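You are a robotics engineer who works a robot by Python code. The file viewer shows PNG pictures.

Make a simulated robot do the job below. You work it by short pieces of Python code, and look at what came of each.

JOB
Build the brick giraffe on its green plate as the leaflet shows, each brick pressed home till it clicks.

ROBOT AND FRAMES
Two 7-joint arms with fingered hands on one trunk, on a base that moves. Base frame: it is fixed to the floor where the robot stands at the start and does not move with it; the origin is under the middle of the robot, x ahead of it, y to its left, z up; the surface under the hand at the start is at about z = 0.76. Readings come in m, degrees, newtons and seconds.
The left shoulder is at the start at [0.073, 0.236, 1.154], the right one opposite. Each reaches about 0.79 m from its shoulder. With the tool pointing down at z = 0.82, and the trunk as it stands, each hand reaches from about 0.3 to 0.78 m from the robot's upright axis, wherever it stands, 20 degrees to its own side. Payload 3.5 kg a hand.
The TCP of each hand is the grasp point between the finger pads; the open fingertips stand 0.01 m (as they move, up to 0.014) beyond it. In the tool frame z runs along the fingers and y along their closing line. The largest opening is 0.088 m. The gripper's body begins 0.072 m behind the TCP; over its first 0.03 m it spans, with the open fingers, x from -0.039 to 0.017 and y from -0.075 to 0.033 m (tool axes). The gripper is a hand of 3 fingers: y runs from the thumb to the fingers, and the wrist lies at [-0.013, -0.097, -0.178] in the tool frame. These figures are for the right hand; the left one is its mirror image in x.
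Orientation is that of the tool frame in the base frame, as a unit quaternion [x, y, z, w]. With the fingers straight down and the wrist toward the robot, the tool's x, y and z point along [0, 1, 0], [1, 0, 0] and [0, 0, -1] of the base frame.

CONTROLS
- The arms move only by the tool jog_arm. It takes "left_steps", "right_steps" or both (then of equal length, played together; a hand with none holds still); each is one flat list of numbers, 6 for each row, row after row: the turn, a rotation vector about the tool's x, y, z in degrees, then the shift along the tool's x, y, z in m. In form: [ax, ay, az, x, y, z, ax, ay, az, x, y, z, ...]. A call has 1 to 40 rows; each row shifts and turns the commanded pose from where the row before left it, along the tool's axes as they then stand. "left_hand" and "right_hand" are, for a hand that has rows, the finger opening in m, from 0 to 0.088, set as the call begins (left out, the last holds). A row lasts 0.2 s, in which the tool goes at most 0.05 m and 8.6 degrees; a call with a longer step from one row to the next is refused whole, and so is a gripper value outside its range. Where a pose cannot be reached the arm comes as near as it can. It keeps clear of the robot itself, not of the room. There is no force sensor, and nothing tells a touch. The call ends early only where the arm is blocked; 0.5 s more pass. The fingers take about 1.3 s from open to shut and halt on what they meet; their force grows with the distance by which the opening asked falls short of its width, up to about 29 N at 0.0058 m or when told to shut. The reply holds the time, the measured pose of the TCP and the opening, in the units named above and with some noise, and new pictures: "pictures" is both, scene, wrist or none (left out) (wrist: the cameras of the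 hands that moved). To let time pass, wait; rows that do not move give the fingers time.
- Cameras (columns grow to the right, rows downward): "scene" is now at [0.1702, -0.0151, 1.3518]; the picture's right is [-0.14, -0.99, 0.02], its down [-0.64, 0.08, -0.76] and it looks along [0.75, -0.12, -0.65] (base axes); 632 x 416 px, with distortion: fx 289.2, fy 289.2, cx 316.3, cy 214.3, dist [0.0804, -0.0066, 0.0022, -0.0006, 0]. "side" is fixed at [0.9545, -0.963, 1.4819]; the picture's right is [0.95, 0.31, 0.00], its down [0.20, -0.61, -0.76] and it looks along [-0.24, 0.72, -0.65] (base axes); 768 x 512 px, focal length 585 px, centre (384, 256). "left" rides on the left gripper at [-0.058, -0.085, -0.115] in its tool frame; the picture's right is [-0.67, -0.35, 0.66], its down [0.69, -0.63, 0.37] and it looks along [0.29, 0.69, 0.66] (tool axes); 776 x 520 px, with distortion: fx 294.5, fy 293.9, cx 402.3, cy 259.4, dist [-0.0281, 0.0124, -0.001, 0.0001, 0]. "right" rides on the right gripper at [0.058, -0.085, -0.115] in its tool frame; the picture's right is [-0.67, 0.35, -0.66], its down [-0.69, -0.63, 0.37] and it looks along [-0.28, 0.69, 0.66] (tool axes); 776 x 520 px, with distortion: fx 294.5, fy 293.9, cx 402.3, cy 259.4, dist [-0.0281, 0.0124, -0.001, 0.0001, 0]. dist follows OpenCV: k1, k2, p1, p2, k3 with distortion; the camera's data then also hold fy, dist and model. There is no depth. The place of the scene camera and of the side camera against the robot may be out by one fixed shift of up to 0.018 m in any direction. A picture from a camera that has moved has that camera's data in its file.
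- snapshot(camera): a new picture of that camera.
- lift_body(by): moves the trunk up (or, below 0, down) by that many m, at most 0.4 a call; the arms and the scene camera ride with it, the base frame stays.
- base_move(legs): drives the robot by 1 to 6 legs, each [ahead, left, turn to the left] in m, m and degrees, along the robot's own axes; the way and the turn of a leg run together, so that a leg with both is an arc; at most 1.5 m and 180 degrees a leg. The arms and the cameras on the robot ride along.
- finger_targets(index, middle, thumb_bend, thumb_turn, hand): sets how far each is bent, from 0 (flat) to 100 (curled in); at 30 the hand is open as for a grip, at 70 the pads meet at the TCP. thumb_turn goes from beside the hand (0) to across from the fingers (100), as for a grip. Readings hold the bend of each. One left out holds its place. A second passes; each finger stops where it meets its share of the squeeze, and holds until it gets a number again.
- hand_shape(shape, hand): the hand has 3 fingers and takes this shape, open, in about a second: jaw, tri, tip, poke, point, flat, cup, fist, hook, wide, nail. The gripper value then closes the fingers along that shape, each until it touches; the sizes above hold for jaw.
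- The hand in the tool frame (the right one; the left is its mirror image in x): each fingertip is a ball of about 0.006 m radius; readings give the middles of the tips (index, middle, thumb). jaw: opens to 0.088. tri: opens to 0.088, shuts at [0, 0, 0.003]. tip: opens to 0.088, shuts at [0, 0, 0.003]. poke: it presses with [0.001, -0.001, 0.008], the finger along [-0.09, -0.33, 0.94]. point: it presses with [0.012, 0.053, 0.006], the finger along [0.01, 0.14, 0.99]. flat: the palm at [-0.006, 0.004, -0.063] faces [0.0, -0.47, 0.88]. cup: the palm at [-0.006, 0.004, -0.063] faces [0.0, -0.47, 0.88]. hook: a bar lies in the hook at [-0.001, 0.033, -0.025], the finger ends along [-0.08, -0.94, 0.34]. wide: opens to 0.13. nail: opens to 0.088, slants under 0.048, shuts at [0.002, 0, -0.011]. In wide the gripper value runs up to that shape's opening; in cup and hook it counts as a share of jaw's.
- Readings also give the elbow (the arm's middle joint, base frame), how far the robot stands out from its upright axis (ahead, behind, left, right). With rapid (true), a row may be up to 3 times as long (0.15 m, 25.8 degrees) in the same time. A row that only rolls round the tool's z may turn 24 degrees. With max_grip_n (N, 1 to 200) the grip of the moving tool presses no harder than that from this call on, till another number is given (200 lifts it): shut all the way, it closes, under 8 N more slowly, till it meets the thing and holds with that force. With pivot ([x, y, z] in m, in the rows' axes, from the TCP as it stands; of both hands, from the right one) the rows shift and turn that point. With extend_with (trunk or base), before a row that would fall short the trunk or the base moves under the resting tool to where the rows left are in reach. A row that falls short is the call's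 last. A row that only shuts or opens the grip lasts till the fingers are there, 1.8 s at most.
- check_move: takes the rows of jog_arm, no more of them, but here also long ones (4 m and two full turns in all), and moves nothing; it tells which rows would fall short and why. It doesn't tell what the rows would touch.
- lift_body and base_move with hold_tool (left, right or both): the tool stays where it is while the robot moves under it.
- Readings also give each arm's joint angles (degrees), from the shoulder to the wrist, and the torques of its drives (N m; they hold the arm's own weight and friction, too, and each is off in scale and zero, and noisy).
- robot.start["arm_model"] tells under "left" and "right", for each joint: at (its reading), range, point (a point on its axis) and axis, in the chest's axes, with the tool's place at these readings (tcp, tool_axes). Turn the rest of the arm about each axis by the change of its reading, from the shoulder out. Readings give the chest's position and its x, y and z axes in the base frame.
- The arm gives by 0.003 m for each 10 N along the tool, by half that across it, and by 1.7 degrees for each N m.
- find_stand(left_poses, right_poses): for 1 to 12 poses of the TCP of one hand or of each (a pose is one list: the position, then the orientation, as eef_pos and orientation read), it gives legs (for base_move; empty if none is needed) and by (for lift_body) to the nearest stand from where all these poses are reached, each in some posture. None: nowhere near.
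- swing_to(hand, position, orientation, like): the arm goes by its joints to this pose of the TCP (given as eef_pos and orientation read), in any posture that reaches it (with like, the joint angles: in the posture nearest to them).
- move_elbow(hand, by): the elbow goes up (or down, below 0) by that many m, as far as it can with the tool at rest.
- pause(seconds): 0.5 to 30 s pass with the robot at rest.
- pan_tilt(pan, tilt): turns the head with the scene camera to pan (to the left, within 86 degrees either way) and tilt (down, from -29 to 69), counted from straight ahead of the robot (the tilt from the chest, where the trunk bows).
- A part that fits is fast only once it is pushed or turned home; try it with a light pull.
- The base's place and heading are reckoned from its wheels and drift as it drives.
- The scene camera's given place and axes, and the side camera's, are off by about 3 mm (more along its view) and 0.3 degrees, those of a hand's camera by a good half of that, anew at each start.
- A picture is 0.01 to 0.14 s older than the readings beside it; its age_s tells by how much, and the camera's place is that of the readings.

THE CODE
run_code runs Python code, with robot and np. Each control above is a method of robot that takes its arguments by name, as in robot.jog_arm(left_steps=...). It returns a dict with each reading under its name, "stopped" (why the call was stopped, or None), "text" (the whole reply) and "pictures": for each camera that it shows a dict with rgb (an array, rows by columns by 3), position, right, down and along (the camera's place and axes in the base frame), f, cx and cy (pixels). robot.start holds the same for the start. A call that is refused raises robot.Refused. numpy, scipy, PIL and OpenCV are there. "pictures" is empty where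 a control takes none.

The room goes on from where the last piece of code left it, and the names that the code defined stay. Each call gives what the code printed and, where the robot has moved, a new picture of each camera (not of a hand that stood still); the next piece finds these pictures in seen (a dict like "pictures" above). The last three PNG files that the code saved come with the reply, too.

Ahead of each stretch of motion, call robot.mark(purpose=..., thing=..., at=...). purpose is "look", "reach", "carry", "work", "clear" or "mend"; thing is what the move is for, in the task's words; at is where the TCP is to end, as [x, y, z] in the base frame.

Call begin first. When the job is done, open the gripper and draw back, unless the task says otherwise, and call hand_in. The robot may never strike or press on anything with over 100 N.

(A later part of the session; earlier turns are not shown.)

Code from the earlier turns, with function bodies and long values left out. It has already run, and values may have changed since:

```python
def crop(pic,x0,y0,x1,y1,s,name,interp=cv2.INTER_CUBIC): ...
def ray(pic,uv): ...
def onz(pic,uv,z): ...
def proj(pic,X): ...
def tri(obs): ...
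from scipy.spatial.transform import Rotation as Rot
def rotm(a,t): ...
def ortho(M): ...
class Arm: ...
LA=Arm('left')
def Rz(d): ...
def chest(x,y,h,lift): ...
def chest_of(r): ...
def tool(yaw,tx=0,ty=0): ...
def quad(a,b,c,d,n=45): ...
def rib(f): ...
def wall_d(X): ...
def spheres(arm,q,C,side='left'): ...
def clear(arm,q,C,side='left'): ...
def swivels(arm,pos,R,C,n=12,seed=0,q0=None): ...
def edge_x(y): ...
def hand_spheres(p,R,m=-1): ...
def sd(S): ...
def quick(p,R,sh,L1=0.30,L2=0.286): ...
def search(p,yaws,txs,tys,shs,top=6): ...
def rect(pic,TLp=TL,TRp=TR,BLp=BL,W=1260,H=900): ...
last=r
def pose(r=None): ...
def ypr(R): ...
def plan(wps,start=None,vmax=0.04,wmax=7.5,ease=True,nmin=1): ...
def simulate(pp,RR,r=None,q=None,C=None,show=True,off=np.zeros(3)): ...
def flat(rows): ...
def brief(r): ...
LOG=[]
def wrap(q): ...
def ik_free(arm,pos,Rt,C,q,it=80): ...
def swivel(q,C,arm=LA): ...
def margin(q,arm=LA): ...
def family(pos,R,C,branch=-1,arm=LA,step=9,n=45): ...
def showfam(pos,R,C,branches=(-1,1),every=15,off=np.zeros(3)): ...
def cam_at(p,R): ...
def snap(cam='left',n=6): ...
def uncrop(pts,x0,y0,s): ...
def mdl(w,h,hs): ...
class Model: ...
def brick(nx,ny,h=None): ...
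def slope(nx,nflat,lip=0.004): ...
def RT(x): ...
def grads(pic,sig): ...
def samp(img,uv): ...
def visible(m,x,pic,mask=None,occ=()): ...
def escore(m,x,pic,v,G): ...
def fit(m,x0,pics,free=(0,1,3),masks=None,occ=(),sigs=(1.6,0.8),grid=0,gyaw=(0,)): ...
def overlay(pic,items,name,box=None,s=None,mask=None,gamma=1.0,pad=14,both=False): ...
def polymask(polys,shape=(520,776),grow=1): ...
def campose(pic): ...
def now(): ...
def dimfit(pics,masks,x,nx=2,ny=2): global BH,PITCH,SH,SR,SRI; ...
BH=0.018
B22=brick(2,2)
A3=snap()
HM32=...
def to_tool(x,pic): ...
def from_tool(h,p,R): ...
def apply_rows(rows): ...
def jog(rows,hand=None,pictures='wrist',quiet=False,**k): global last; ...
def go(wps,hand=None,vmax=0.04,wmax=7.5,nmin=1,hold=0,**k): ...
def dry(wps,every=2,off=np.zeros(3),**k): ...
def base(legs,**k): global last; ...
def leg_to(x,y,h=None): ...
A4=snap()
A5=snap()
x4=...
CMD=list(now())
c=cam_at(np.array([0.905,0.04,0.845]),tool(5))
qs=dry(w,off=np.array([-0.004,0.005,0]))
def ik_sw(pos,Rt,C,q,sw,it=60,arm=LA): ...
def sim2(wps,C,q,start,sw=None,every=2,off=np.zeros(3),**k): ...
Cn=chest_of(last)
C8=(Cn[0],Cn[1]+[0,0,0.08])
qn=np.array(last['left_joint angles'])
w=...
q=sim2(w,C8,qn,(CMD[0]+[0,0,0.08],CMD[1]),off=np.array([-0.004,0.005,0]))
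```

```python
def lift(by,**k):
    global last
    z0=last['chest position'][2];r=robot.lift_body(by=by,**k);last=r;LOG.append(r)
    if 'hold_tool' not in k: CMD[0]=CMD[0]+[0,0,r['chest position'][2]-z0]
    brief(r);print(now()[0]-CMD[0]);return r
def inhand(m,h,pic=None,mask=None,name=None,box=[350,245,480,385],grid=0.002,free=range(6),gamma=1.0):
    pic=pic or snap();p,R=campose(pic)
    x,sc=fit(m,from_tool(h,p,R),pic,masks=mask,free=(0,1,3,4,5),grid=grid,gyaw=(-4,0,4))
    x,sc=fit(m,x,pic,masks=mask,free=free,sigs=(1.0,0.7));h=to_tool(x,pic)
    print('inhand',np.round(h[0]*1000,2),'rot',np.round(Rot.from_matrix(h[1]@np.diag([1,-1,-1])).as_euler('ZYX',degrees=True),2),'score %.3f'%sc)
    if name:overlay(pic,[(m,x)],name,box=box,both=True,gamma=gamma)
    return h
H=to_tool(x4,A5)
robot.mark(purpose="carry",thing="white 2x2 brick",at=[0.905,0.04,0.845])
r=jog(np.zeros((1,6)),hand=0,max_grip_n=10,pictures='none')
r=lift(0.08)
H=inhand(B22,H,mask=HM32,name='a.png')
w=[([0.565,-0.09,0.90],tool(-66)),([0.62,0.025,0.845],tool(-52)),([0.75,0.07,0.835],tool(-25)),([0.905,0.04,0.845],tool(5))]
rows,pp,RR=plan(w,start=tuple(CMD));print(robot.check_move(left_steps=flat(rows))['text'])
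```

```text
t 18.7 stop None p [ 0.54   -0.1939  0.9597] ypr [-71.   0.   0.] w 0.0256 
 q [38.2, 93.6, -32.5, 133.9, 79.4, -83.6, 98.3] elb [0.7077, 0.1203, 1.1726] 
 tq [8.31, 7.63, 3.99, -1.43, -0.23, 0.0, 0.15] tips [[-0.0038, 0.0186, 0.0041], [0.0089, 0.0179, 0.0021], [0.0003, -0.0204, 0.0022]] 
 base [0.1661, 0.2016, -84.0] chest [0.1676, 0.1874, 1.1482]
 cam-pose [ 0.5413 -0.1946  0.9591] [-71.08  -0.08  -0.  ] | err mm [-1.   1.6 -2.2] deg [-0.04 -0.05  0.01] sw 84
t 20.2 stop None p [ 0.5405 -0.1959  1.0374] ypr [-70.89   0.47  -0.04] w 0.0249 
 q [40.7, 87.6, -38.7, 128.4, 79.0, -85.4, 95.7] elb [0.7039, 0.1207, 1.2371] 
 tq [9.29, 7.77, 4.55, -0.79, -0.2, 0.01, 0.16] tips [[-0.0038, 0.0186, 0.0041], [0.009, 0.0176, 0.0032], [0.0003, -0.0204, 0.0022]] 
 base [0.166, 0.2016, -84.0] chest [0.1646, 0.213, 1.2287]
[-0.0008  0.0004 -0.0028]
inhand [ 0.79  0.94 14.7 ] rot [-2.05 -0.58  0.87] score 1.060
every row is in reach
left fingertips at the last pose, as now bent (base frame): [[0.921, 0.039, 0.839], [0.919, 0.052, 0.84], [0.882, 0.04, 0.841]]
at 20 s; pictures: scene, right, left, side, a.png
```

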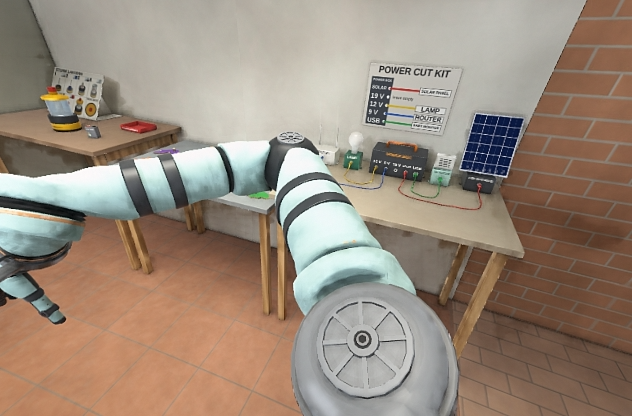

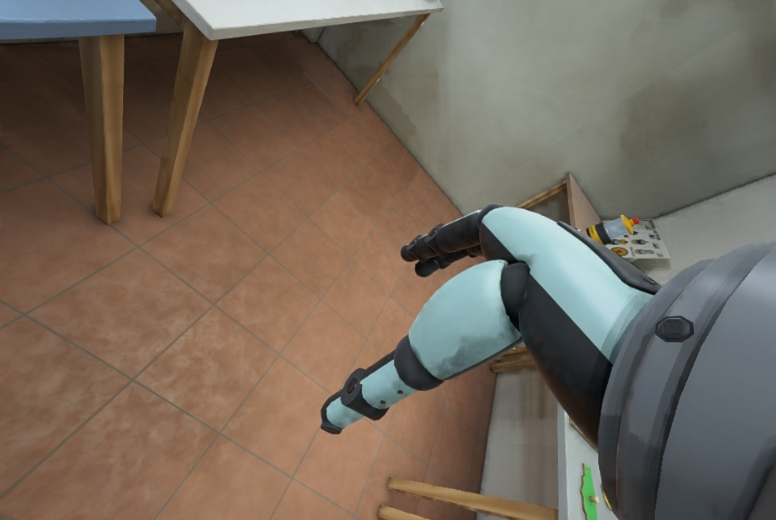

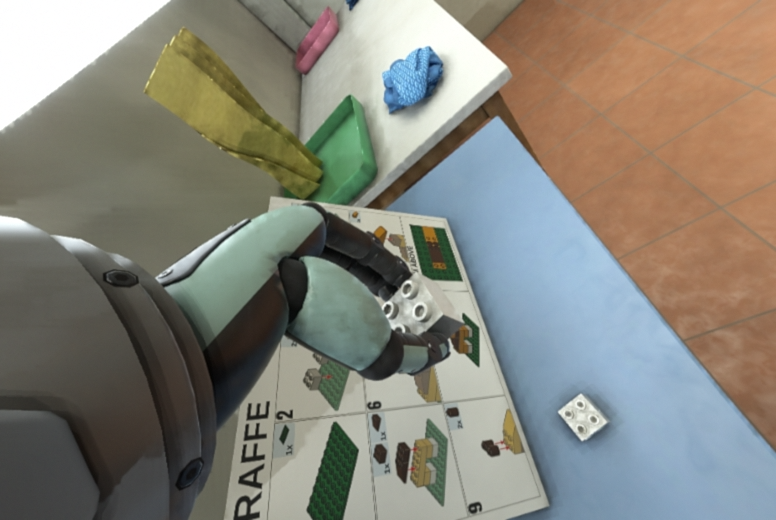

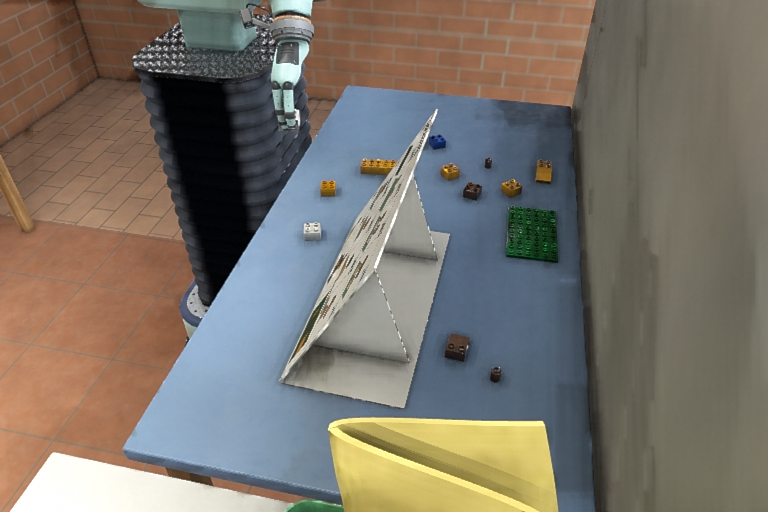

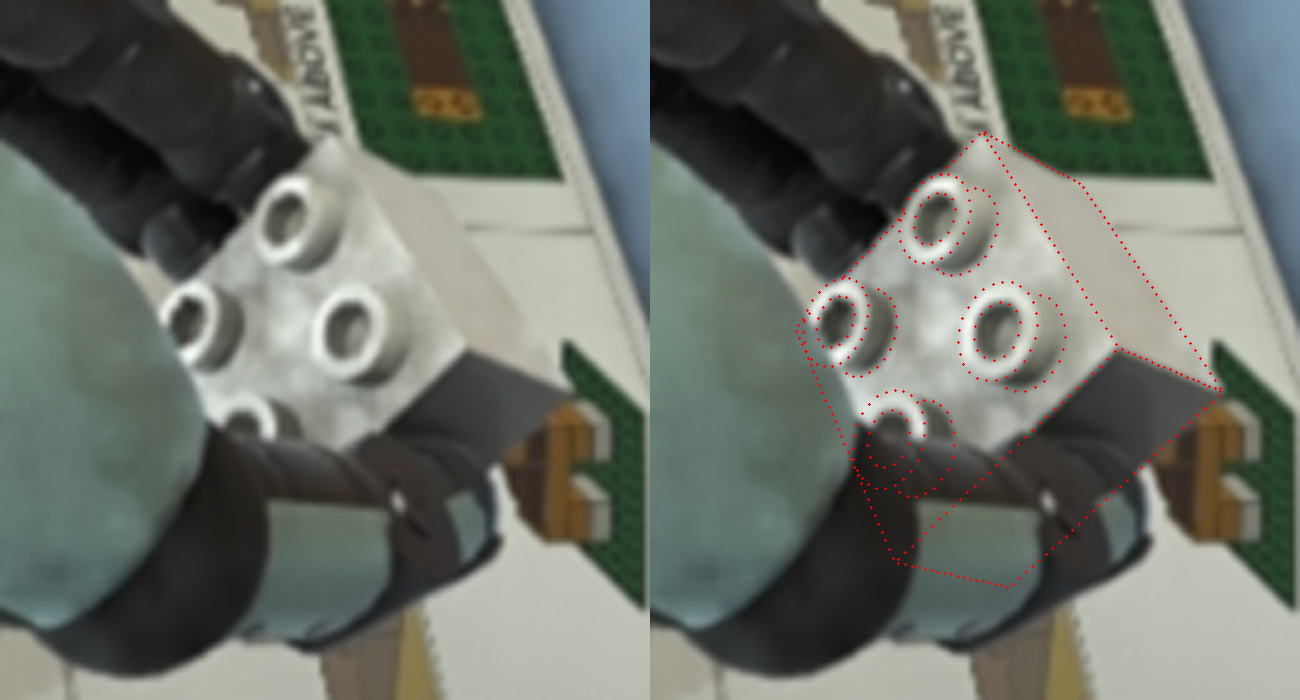

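```python
print(last['chest axes'])
CMD=list(now())
robot.mark(purpose="carry",thing="white 2x2 brick",at=[0.905,0.04,0.845])
r=go(w)
A6=snap()
H=inhand(B22,H,A6,mask=HM32,name='a.png')
```

```text
[[0.1044, -0.9925, -0.0633], [0.9945, 0.1046, -0.0002], [0.0069, -0.063, 0.998]]
t 24.7 stop None p [0.9051 0.0386 0.8439] ypr [ 5.03  0.33 -0.15] w 0.0252 
 q [-1.0, 96.4, -46.7, 84.8, 63.7, -50.8, 129.9] elb [0.7091, 0.2114, 1.2359] 
 tq [4.83, 13.02, 2.65, -2.55, -0.12, -0.09, 0.12] tips [[-0.0049, 0.0182, 0.0031], [0.009, 0.0176, 0.0032], [0.0003, -0.0204, 0.0022]] 
 base [0.166, 0.2016, -84.0] chest [0.1649, 0.2121, 1.2276]
 cam-pose [0.9058 0.0404 0.846 ] [ 4.91  0.2  -0.09] | err mm [0.8 0.4 1. ] deg [-0.11  0.19 -0.09] sw 44
inhand [-0.24  0.1  14.  ] rot [ 1.06 -3.22  1.02] score 0.920
at 25 s; pictures: scene, left, side, a.png
```

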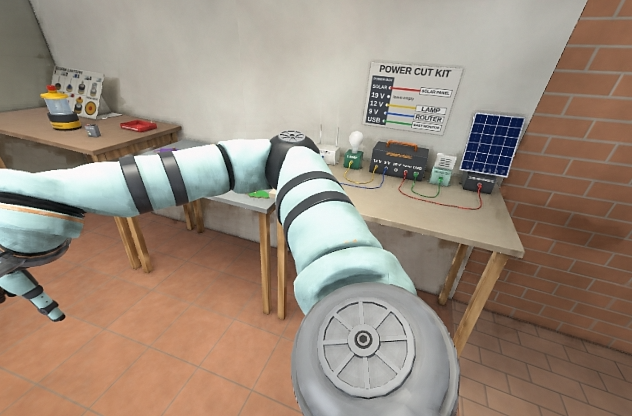

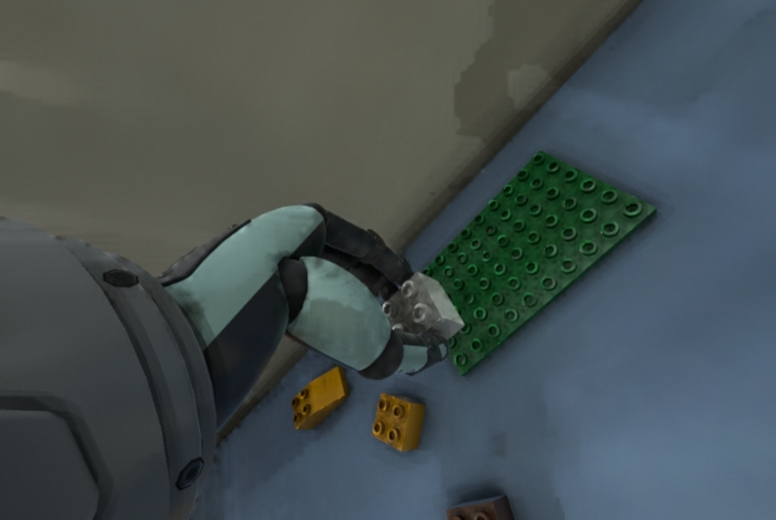

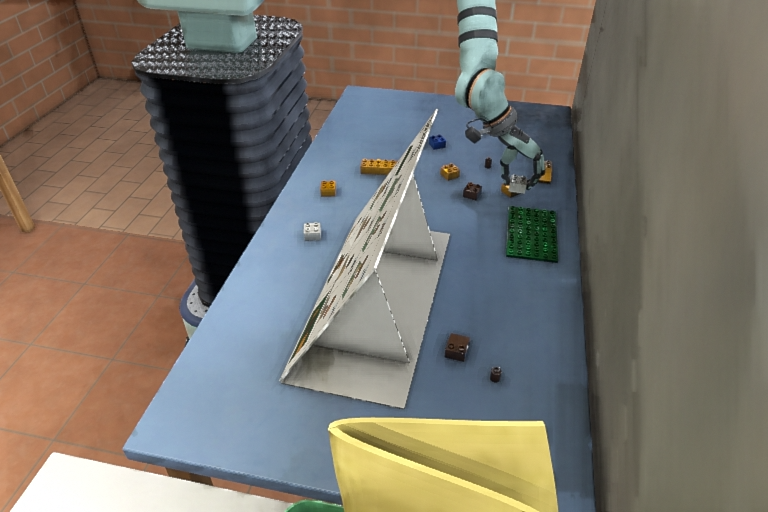

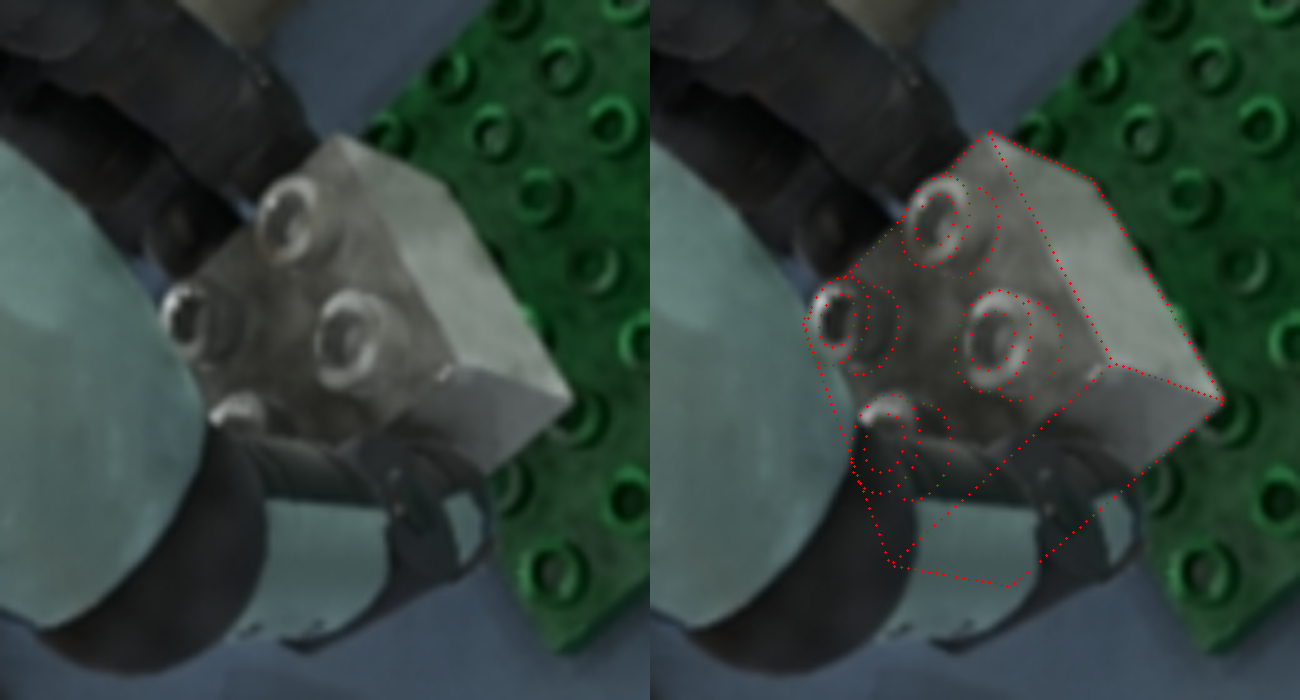

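```python
def plate(pt): return brick(6,10,pt)
PL=plate(0.004)
heldmask=lambda poly:HM32|polymask([poly],grow=2)
M6=heldmask([(385,300),(417,270),(440,282),(466,325),(446,341),(395,345)])
xp,sc=fit(PL,[0.95,-0.003,0.759,7],A6,masks=M6,grid=0.006,gyaw=(-2,0,2));print(xp,sc)
xp,sc=fit(PL,xp,A6,masks=M6,free=(0,1,2,3));print(xp,sc)
for pt in (0.002,0.003,0.004,0.005,0.0064):
    print(pt,fit(plate(pt),xp+[0,0,0.004-pt,0,0,0],A6,masks=M6,free=(0,1,2,3),sigs=(0.7,)))
print(fit(PL,xp,A6,masks=M6,free=range(6),sigs=(0.7,)))
overlay(A6,[(PL,xp)],'a.png',mask=M6,gamma=0.7)
g=onz(A6,(394,419),0.778)
xy3,sc=fit(B22,[g[0],g[1],0.759,50],A6,grid=0.002,gyaw=np.arange(-40,50,6));print(xy3,sc)
for h in (0.017,0.018,0.0192,0.020): print(h,fit(brick(2,2,h),xy3,A6,free=(0,1,2,3)))
crop(A6,280,355,440,460,7,'b.png')
```

```text
[ 0.9542 -0.0038  0.759   7.0698  0.      0.    ] 0.7319622934471484
[ 0.9526 -0.0037  0.7616  6.961   0.      0.    ] 0.8430097258004702
0.002 (array([ 0.953 , -0.0037,  0.7632,  6.9561,  0.    ,  0.    ]), np.float64(0.8808183008785891))
0.003 (array([ 0.9526, -0.0037,  0.7626,  6.9771,  0.    ,  0.    ]), np.float64(0.8634005245136971))
0.004 (array([ 0.9527, -0.0037,  0.7615,  6.9625,  0.    ,  0.    ]), np.float64(0.8803864717277277))
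0.005 (array([ 0.9527, -0.0037,  0.7604,  6.96  ,  0.    ,  0.    ]), np.float64(0.8888959832194359))
0.0064 (array([ 0.9528, -0.0037,  0.759 ,  6.954 ,  0.    ,  0.    ]), np.float64(0.8871947194374177))
(array([ 0.9527, -0.0037,  0.7615,  7.0268, -0.1194,  0.1634]), np.float64(0.8813501945984384))
[ 0.8918  0.1321  0.759  51.0329  0.      0.    ] 0.8087343655545604
0.017 (array([ 0.8915,  0.1315,  0.7606, 51.0094,  0.    ,  0.    ]), np.float64(0.8043339006897718))
0.018 (array([ 0.8919,  0.1324,  0.7587, 51.0212,  0.    ,  0.    ]), np.float64(0.8088609069762148))
0.0192 (array([ 0.8923,  0.1334,  0.7565, 51.0406,  0.    ,  0.    ]), np.float64(0.8042364129442586))
0.02 (array([ 0.8925,  0.1339,  0.7551, 51.076 ,  0.    ,  0.    ]), np.float64(0.7949764509229255))
at 25 s; pictures: a.png, b.png
```

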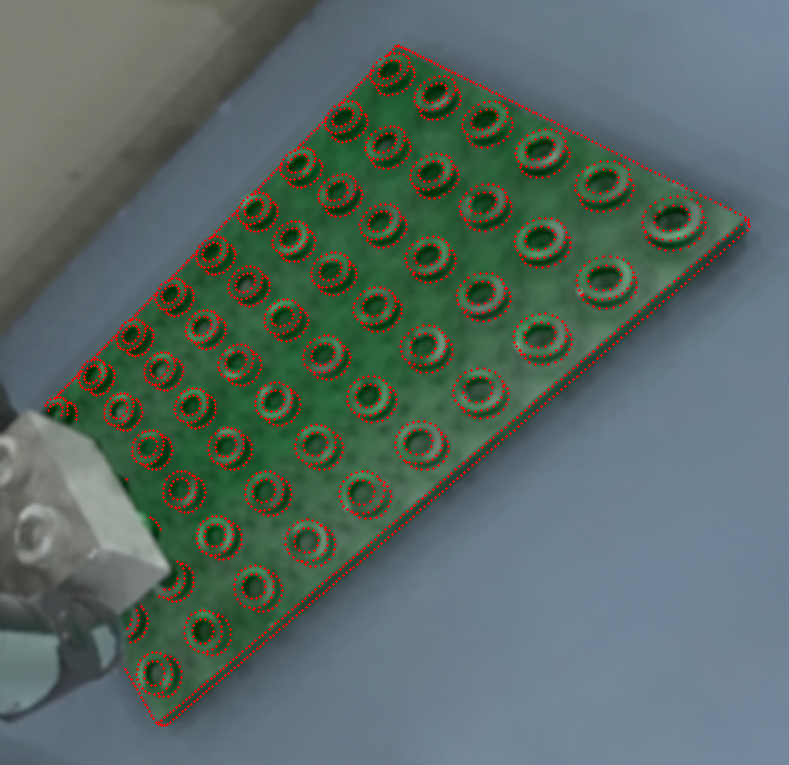

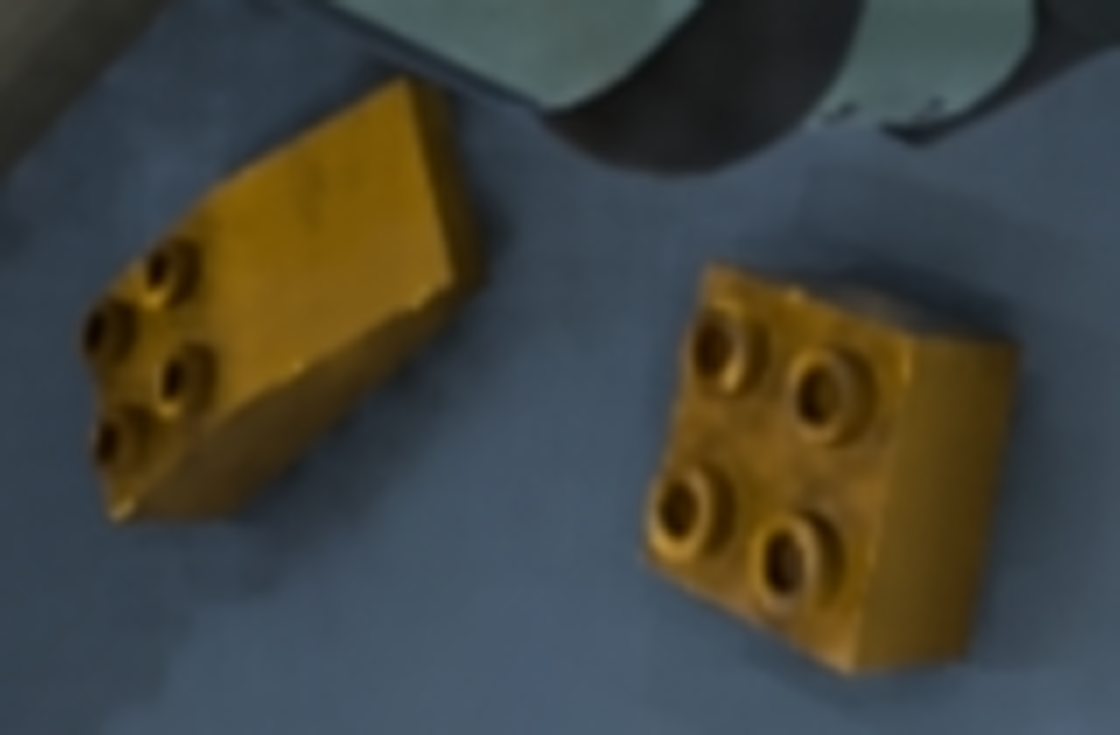

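```python
for nm,Ak in (('A3',A3),('A4',A4),('A6',A6)):
    for h in (0.017,0.018,0.0186,0.0192,0.020):
        m=brick(2,2,h);hh=(H[0]+[0,0,h-0.018],H[1]) if nm!='A4' else (np.array([-0.0015,0,0.0144+h-0.018]),H[1]@Rz(-5))
        print(nm,h,end=' ');inhand(m,hh,Ak,mask=HM32,grid=0.001)
```

```text
A3 0.017 inhand [ 0.1   0.99 13.41] rot [0.08 0.08 0.79] score 1.045
A3 0.018 inhand [ 0.24  0.89 14.36] rot [0.   0.46 0.93] score 1.043
A3 0.0186 inhand [ 0.43  1.17 15.17] rot [0.01 0.61 0.67] score 1.044
A3 0.0192 inhand [ 0.82  1.87 16.47] rot [0.09 0.78 0.24] score 1.048
A3 0.02 inhand [ 1.23  2.52 17.87] rot [ 0.09  1.04 -0.09] score 1.041
A4 0.017 inhand [-1.91 -0.79 12.56] rot [ 5.92 -1.33  0.65] score 1.169
A4 0.018 inhand [-1.46  0.08 14.4 ] rot [ 5.97 -1.14  0.11] score 1.180
A4 0.0186 inhand [-1.2   0.51 15.42] rot [ 6.   -0.99 -0.12] score 1.178
A4 0.0192 inhand [-0.89  1.05 16.5 ] rot [ 6.09 -0.75 -0.35] score 1.175
A4 0.02 inhand [-0.56  1.69 17.88] rot [ 6.14 -0.57 -0.78] score 1.162
A6 0.017 inhand [-0.92 -1.27 11.71] rot [ 0.86 -3.53  1.98] score 0.894
A6 0.018 inhand [-0.23  0.1  14.01] rot [ 1.05 -3.2   1.02] score 0.920
A6 0.0186 inhand [ 0.17  0.84 15.25] rot [ 1.15 -2.95  0.49] score 0.924
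A6 0.0192 inhand [ 0.59  1.64 16.6 ] rot [ 1.47 -2.8   0.06] score 0.928
A6 0.02 inhand [ 1.27  3.02 18.71] rot [ 1.84 -2.54 -0.66] score 0.923
at 25 s; pictures: none, as the robot has not moved
```

```python
PT=0.006;PL=plate(PT);xp=np.array([0.9527,-0.0037,0.7655-PT,6.96,0,0])
def on_plate(ly,level,lx=0,xp_=None):
    x=xp if xp_ is None else xp_
    R,t=RT(x);return t+R@[lx,ly,PT+level*BH]
def hand_for(h,pb,yaw,tiltk=1.0):
    e=Rot.from_matrix(h[1]@np.diag([1,-1,-1])).as_euler('ZYX',degrees=True)
    Rh=Rot.from_euler('ZYX',[e[0],e[1]*tiltk,e[2]*tiltk],degrees=True).as_matrix()@np.diag([1,-1,-1])
    R=Rz(yaw)@Rh.T
    return np.array(pb)-R@h[0],R
H=(np.array([-0.0002,0.0001,0.014]),H[1])
pt_,Rt_=hand_for(H,on_plate(0.032,0)+[0,0,0.011],xp[3]+90,0.7);print(pt_,ypr(Rt_))
robot.mark(purpose="carry",thing="white 2x2 brick",at=list(pt_))
r=go([(pt_+[-0.006,0.002,0.025],Rt_),(pt_,Rt_)],vmax=0.03)
A7=snap()
H7=inhand(B22,H,A7,mask=HM32,name='a.png')
H7=inhand(B22,H,A7,mask=HM32,free=(0,1,3,4,5))
xp7,sc=fit(PL,xp,A7,masks=M6,free=(0,1,2,3));print(xp7,sc)
print(fit(PL,xp7,A7,masks=M6,free=range(6)))
overlay(A7,[(PL,xp7)],'b.png',mask=M6,gamma=0.7)
```

```text
[0.9486 0.0277 0.7905] [ 8.0193 -0.7529  2.2399]
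t 25.9 stop None p [0.9479 0.0265 0.7898] ypr [ 7.62 -0.46  2.08] w 0.0252 
 q [9.4, 79.4, -47.4, 59.1, 65.7, -52.3, 113.4] elb [0.6998, 0.1846, 1.1505] 
 tq [5.6, 13.61, 2.4, -2.23, -0.23, 0.0, 0.21] tips [[-0.0049, 0.0182, 0.0031], [0.009, 0.0176, 0.0032], [-0.0004, -0.0204, 0.0032]] 
 base [0.1661, 0.2016, -84.0] chest [0.1649, 0.2121, 1.2276]
 cam-pose [0.9482 0.0276 0.7902] [ 7.54 -0.46  2.2 ] | err mm [-0.4 -0.1 -0.3] deg [-0.08  0.29 -0.48] sw 56
inhand [-0.92 -0.23 13.24] rot [ 0.16 -3.08  1.01] score 0.956
inhand [-0.66  0.45 13.98] rot [ 0.4  -3.36  0.75] score 0.950
[ 0.9522 -0.0036  0.7578  6.8948  0.      0.    ] 0.8716922681438435
(array([ 0.9523, -0.0036,  0.7578,  6.9182, -0.2225,  0.113 ]), np.float64(0.8735379333747664))
at 26 s; pictures: scene, left, side, a.png, b.png
```

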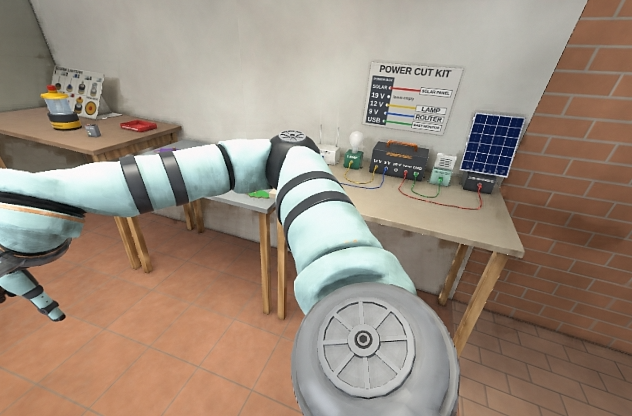

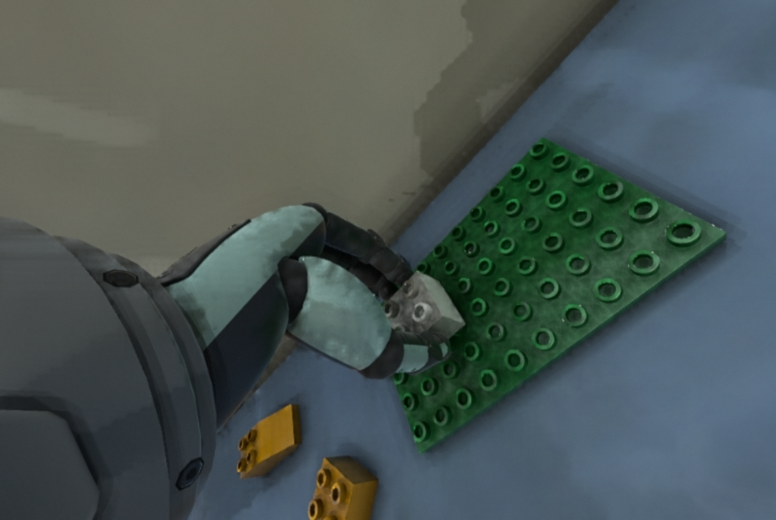

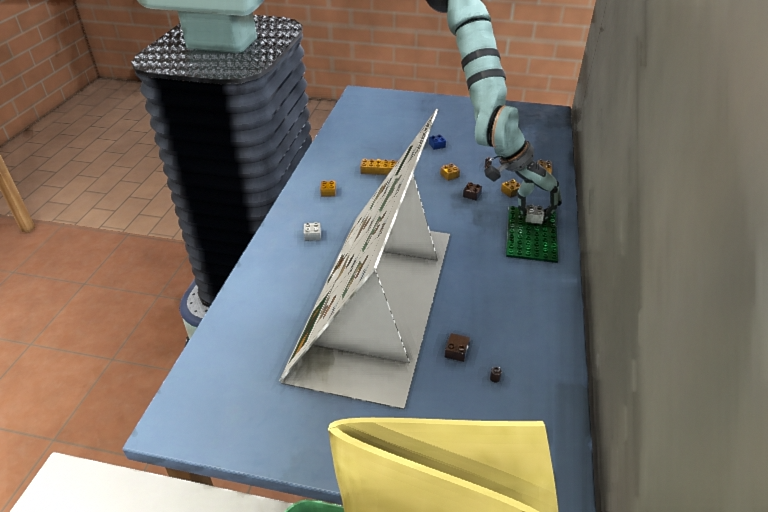

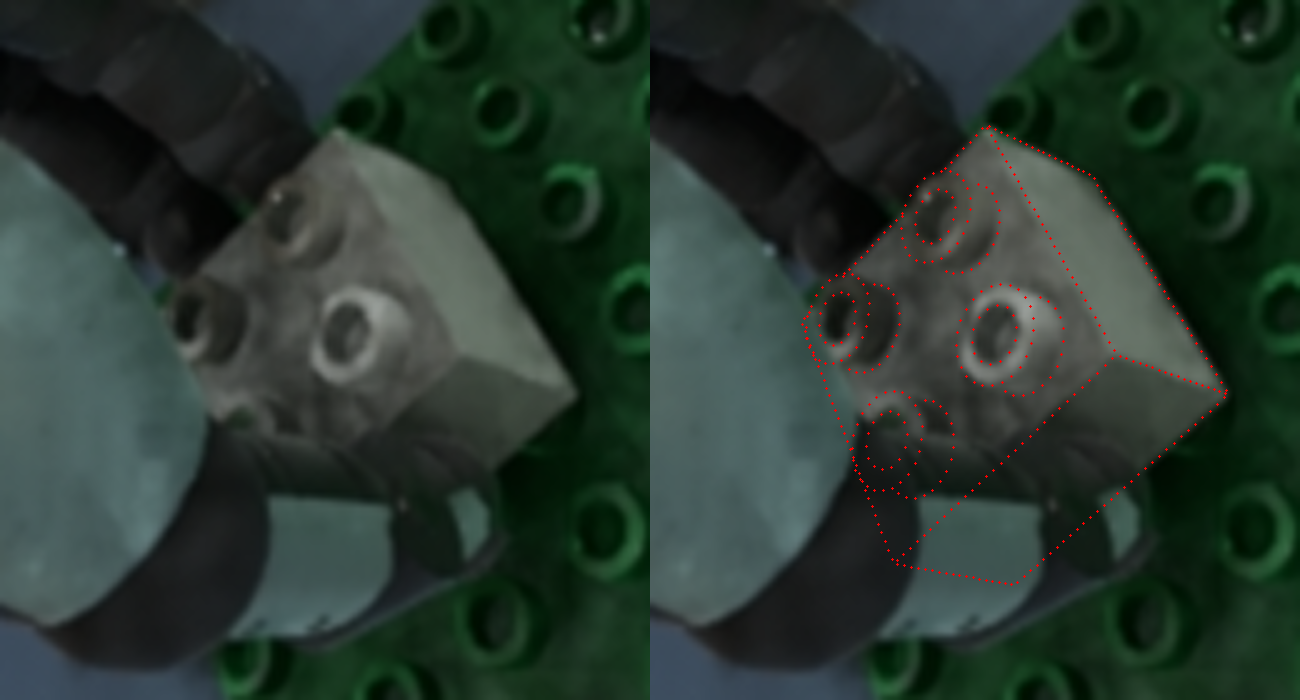

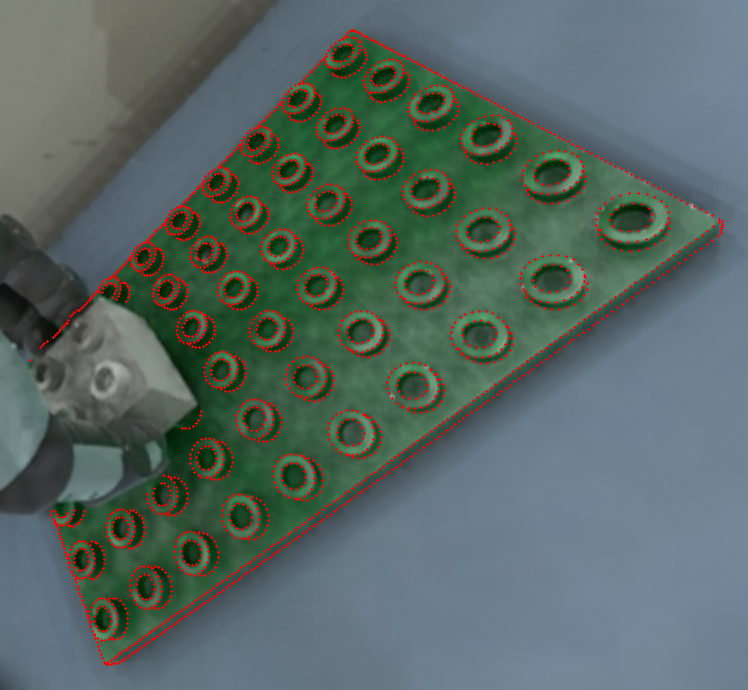

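```python
H=(np.array([-0.00062,0.0005,0.0141]),H7[1])
def rel(h,pic,xp_,ly,level,lx=0):
    xb=from_tool(h,*campose(pic));R,t=RT(xp_)
    d=R.T@(xb[:3]-on_plate(ly,level,lx,xp_));e=Rot.from_matrix(R.T@RT(xb)[0]).as_euler('ZYX',degrees=True)
    print('offset mm (plate axes)',np.round(d*1000,2),'yaw/tilt',np.round(e,2));return d,e
def corr(h,pic,pb,yaw,tiltk=1.0):
    # commanded pose that brings the brick to pb, measured in pic's frame
    p,R=campose(pic);pt,Rt=hand_for(h,pb,yaw,tiltk)
    return CMD[0]+(pt-p),Rt@R.T@CMD[1]
rel(H,A7,xp7,0.032,0)
p1,R1=corr(H,A7,on_plate(0.032,0,0,xp7),xp7[3]+90,0.85);print(p1-CMD[0],ypr(R1))
robot.mark(purpose="carry",thing="white 2x2 brick",at=list(p1))
r=go([(p1+[0,0,0.007],R1),(p1+[0,0,0.001],R1)],vmax=0.004)
A8=snap()
H8=inhand(B22,H,A8,mask=HM32,name='a.png',free=(0,1,3,4,5))
xp8,sc=fit(PL,xp7,A8,masks=M6,free=(0,1,2,3));print(xp8,sc)
rel(H8,A8,xp8,0.032,0)
```

```text
offset mm (plate axes) [ 0.36 -0.64 12.32] yaw/tilt [90.23  1.16  0.31]
[-0.0005  0.0004 -0.0123] [ 7.7799 -0.957   2.8916]
t 27.1 stop None p [0.9482 0.0261 0.7836] ypr [ 7.68 -0.84  2.87] w 0.0258 
 q [10.5, 77.4, -47.8, 56.6, 64.8, -52.6, 112.4] elb [0.6998, 0.1845, 1.1456] 
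 tq [3.83, 9.84, 1.03, -1.51, 0.23, 0.05, 0.11] tips [[-0.0049, 0.0182, 0.0031], [0.009, 0.0176, 0.0032], [-0.0011, -0.0206, 0.0017]] 
 base [0.166, 0.2016, -84.0] chest [0.1634, 0.2126, 1.2273]
 cam-pose [0.9481 0.0269 0.7828] [ 7.5  -1.02  2.84] | err mm [ 0.  -1.2  3.6] deg [-0.04 -0.07 -0.28] sw 57
inhand [-0.38  1.29 14.13] rot [-0.85 -3.13  1.35] score 0.895
[ 0.9516 -0.0042  0.7576  6.9126  0.      0.    ] 0.856015763342436
offset mm (plate axes) [ 1.86 -0.35  5.08] yaw/tilt [91.43  0.3   0.29]
at 27 s; pictures: scene, left, side, a.png
```

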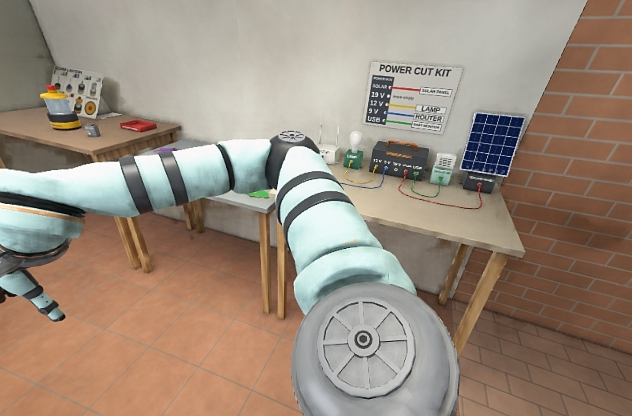

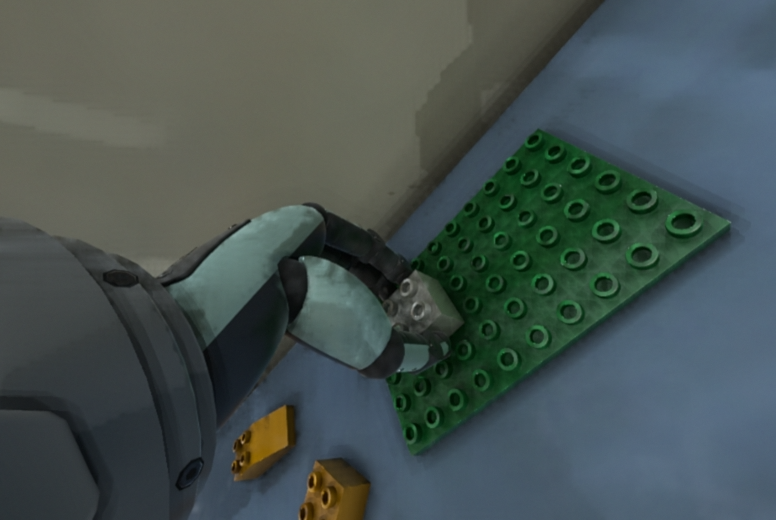

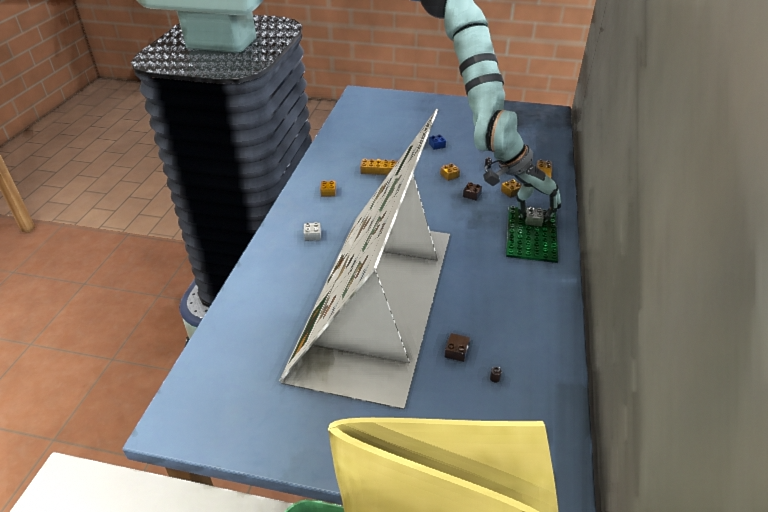

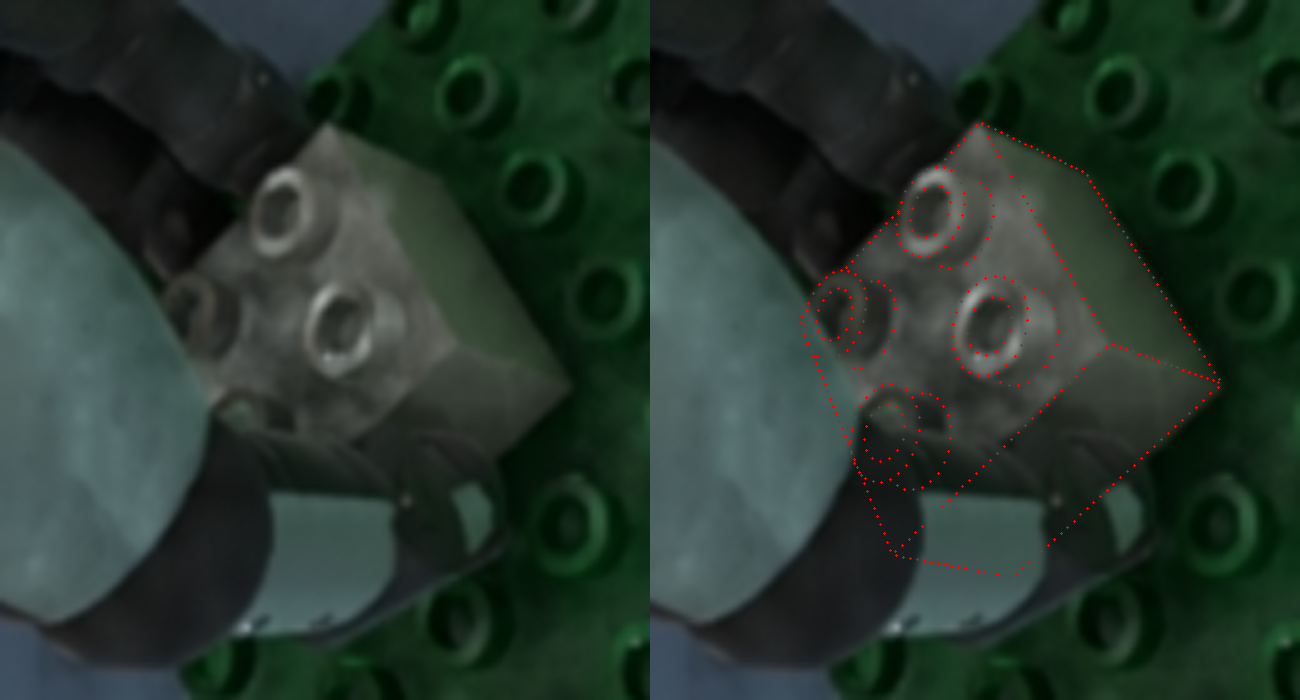

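```python
SD=snap('side',10)
xs,sc=fit(PL,xp8+[-0.004,0.002,0,0,0,0],SD,masks=polymask([[(515,195),(565,195),(565,226),(515,226)]],shape=(512,768)),grid=0.006,sigs=(1.0,0.6));print(xs,sc)
xb8=from_tool(H8,*campose(A8))
xbs0=xb8+np.r_[xs[:3]-xp8[:3],0,0,0]
xbs,sc=fit(B22,xbs0,SD,free=(0,1),sigs=(0.8,0.6));print((xbs-xbs0)*1000,sc)
overlay(SD,[(PL,xs),(B22,xbs0)],'a.png',box=[500,190,565,268],both=True,s=10,gamma=0.7)
crop(SD,515,195,565,235,20,'b.png')
for h in (0.018,0.0192):
    m=brick(2,2,h);hh=inhand(m,(H8[0]+[0,0,h-0.018],H8[1]),A8,mask=HM32,grid=0.001);rel(hh,A8,xp8,0.032,0)
```

```text
[ 0.9473 -0.0016  0.7576  6.9591  0.      0.    ] 0.6758301959038796
[-1.3233  1.0504  0.      0.      0.      0.    ] 0.803402820767609
inhand [-0.75  0.33 13.11] rot [-1.08 -2.87  1.86] score 0.905
offset mm (plate axes) [ 0.89 -0.78  6.06] yaw/tilt [91.67  0.04  0.79]
inhand [ 0.16  2.23 16.07] rot [-0.76 -2.52  0.63] score 0.906
offset mm (plate axes) [2.83 0.3  3.18] yaw/tilt [91.35 -0.31 -0.42]
at 27 s; pictures: a.png, b.png
```

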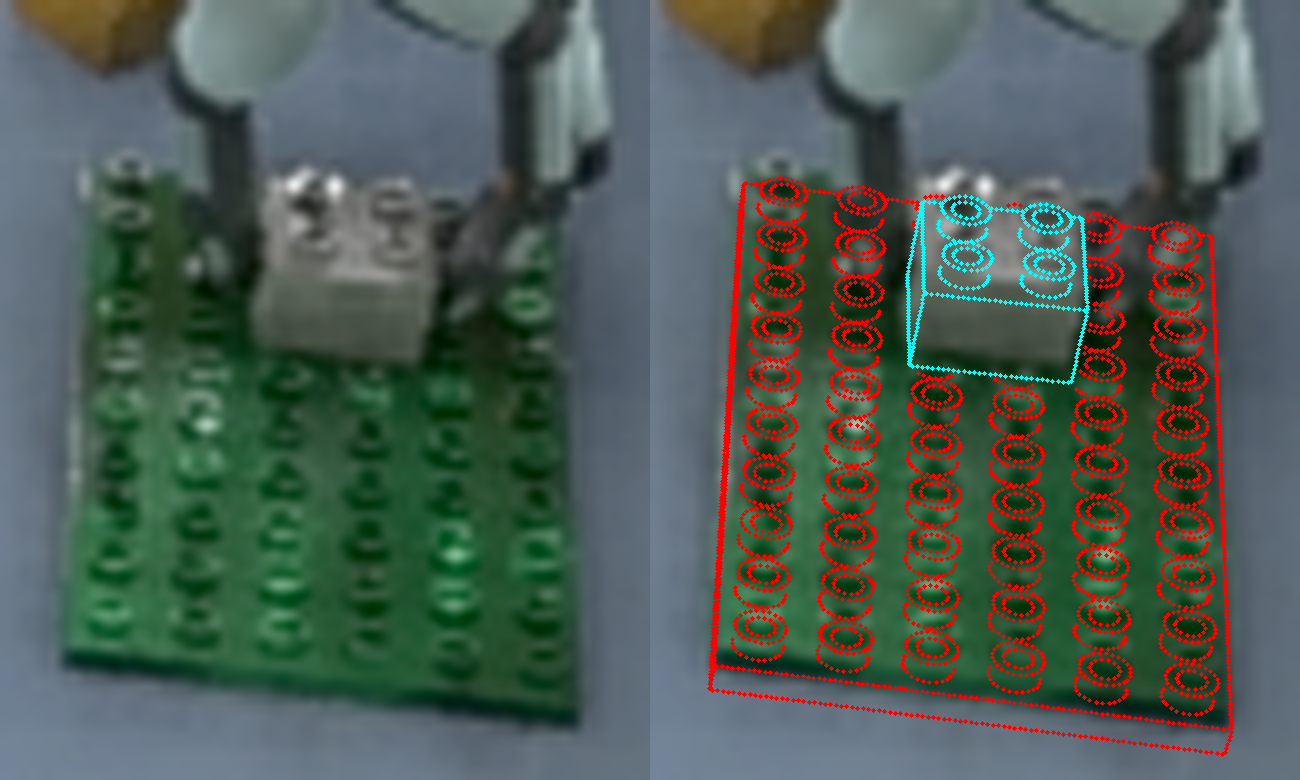

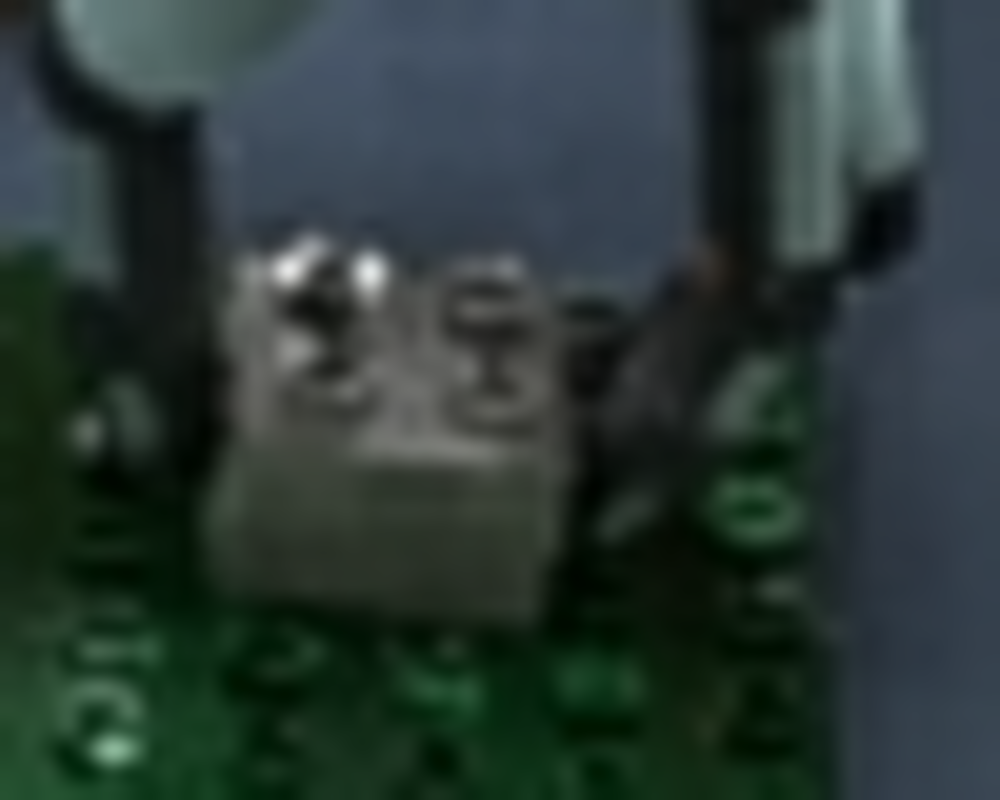

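```python
msd=polymask([[(515,195),(565,195),(565,226),(515,226)]],shape=(512,768))
for dy in (0.004,0.006,0.008):
    xs,sc=fit(PL,xp8+[-0.006,0.002+dy,0,0,0,0],SD,masks=msd,sigs=(0.6,));print(xs,sc)
xs,sc=fit(PL,xp8+[-0.006,0.008,0,0,0,0],SD,masks=msd,sigs=(0.6,))
SD2=dict(SD);SD2['position']=SD['position']-(xs[:3]-xp8[:3]);SIDE_OFF=xs[:3]-xp8[:3];print(SIDE_OFF)
for h in (0.018,0.0192):
    m=brick(2,2,h)
    xb,sc=fit(m,xb8,SD2,free=(0,1),sigs=(0.8,0.6));print(h,(xb-xb8)*1000,sc)
    xj,sc=fit(m,xb8,[A8,SD2],masks=[HM32,None],free=range(6),sigs=(0.8,0.6));rel(to_tool(xj,A8),A8,xp8,0.032,0);print(sc)
overlay(SD2,[(PL,xp8),(m,xj)],'a.png',box=[500,190,565,268],both=True,s=10,gamma=0.7)
```

```text
[0.9469 0.0051 0.7576 7.0803 0.     0.    ] 0.6812200815573173
[0.9469 0.0051 0.7576 7.078  0.     0.    ] 0.6834747796112266
[0.9468 0.0052 0.7576 7.0487 0.     0.    ] 0.6843559713707513
[-0.0047  0.0093  0.    ]
0.018 [-1.4945  0.8527  0.      0.      0.      0.    ] 0.86007450182204
offset mm (plate axes) [ 0.38 -1.08  6.65] yaw/tilt [91.66 -0.02  0.74]
0.8840770859014216
0.0192 [-1.3633 -0.5261  0.      0.      0.      0.    ] 0.8506749649653945
offset mm (plate axes) [ 0.67 -0.69  5.45] yaw/tilt [91.82 -0.76  0.3 ]
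0.8661151052424205
at 27 s; pictures: a.png
```

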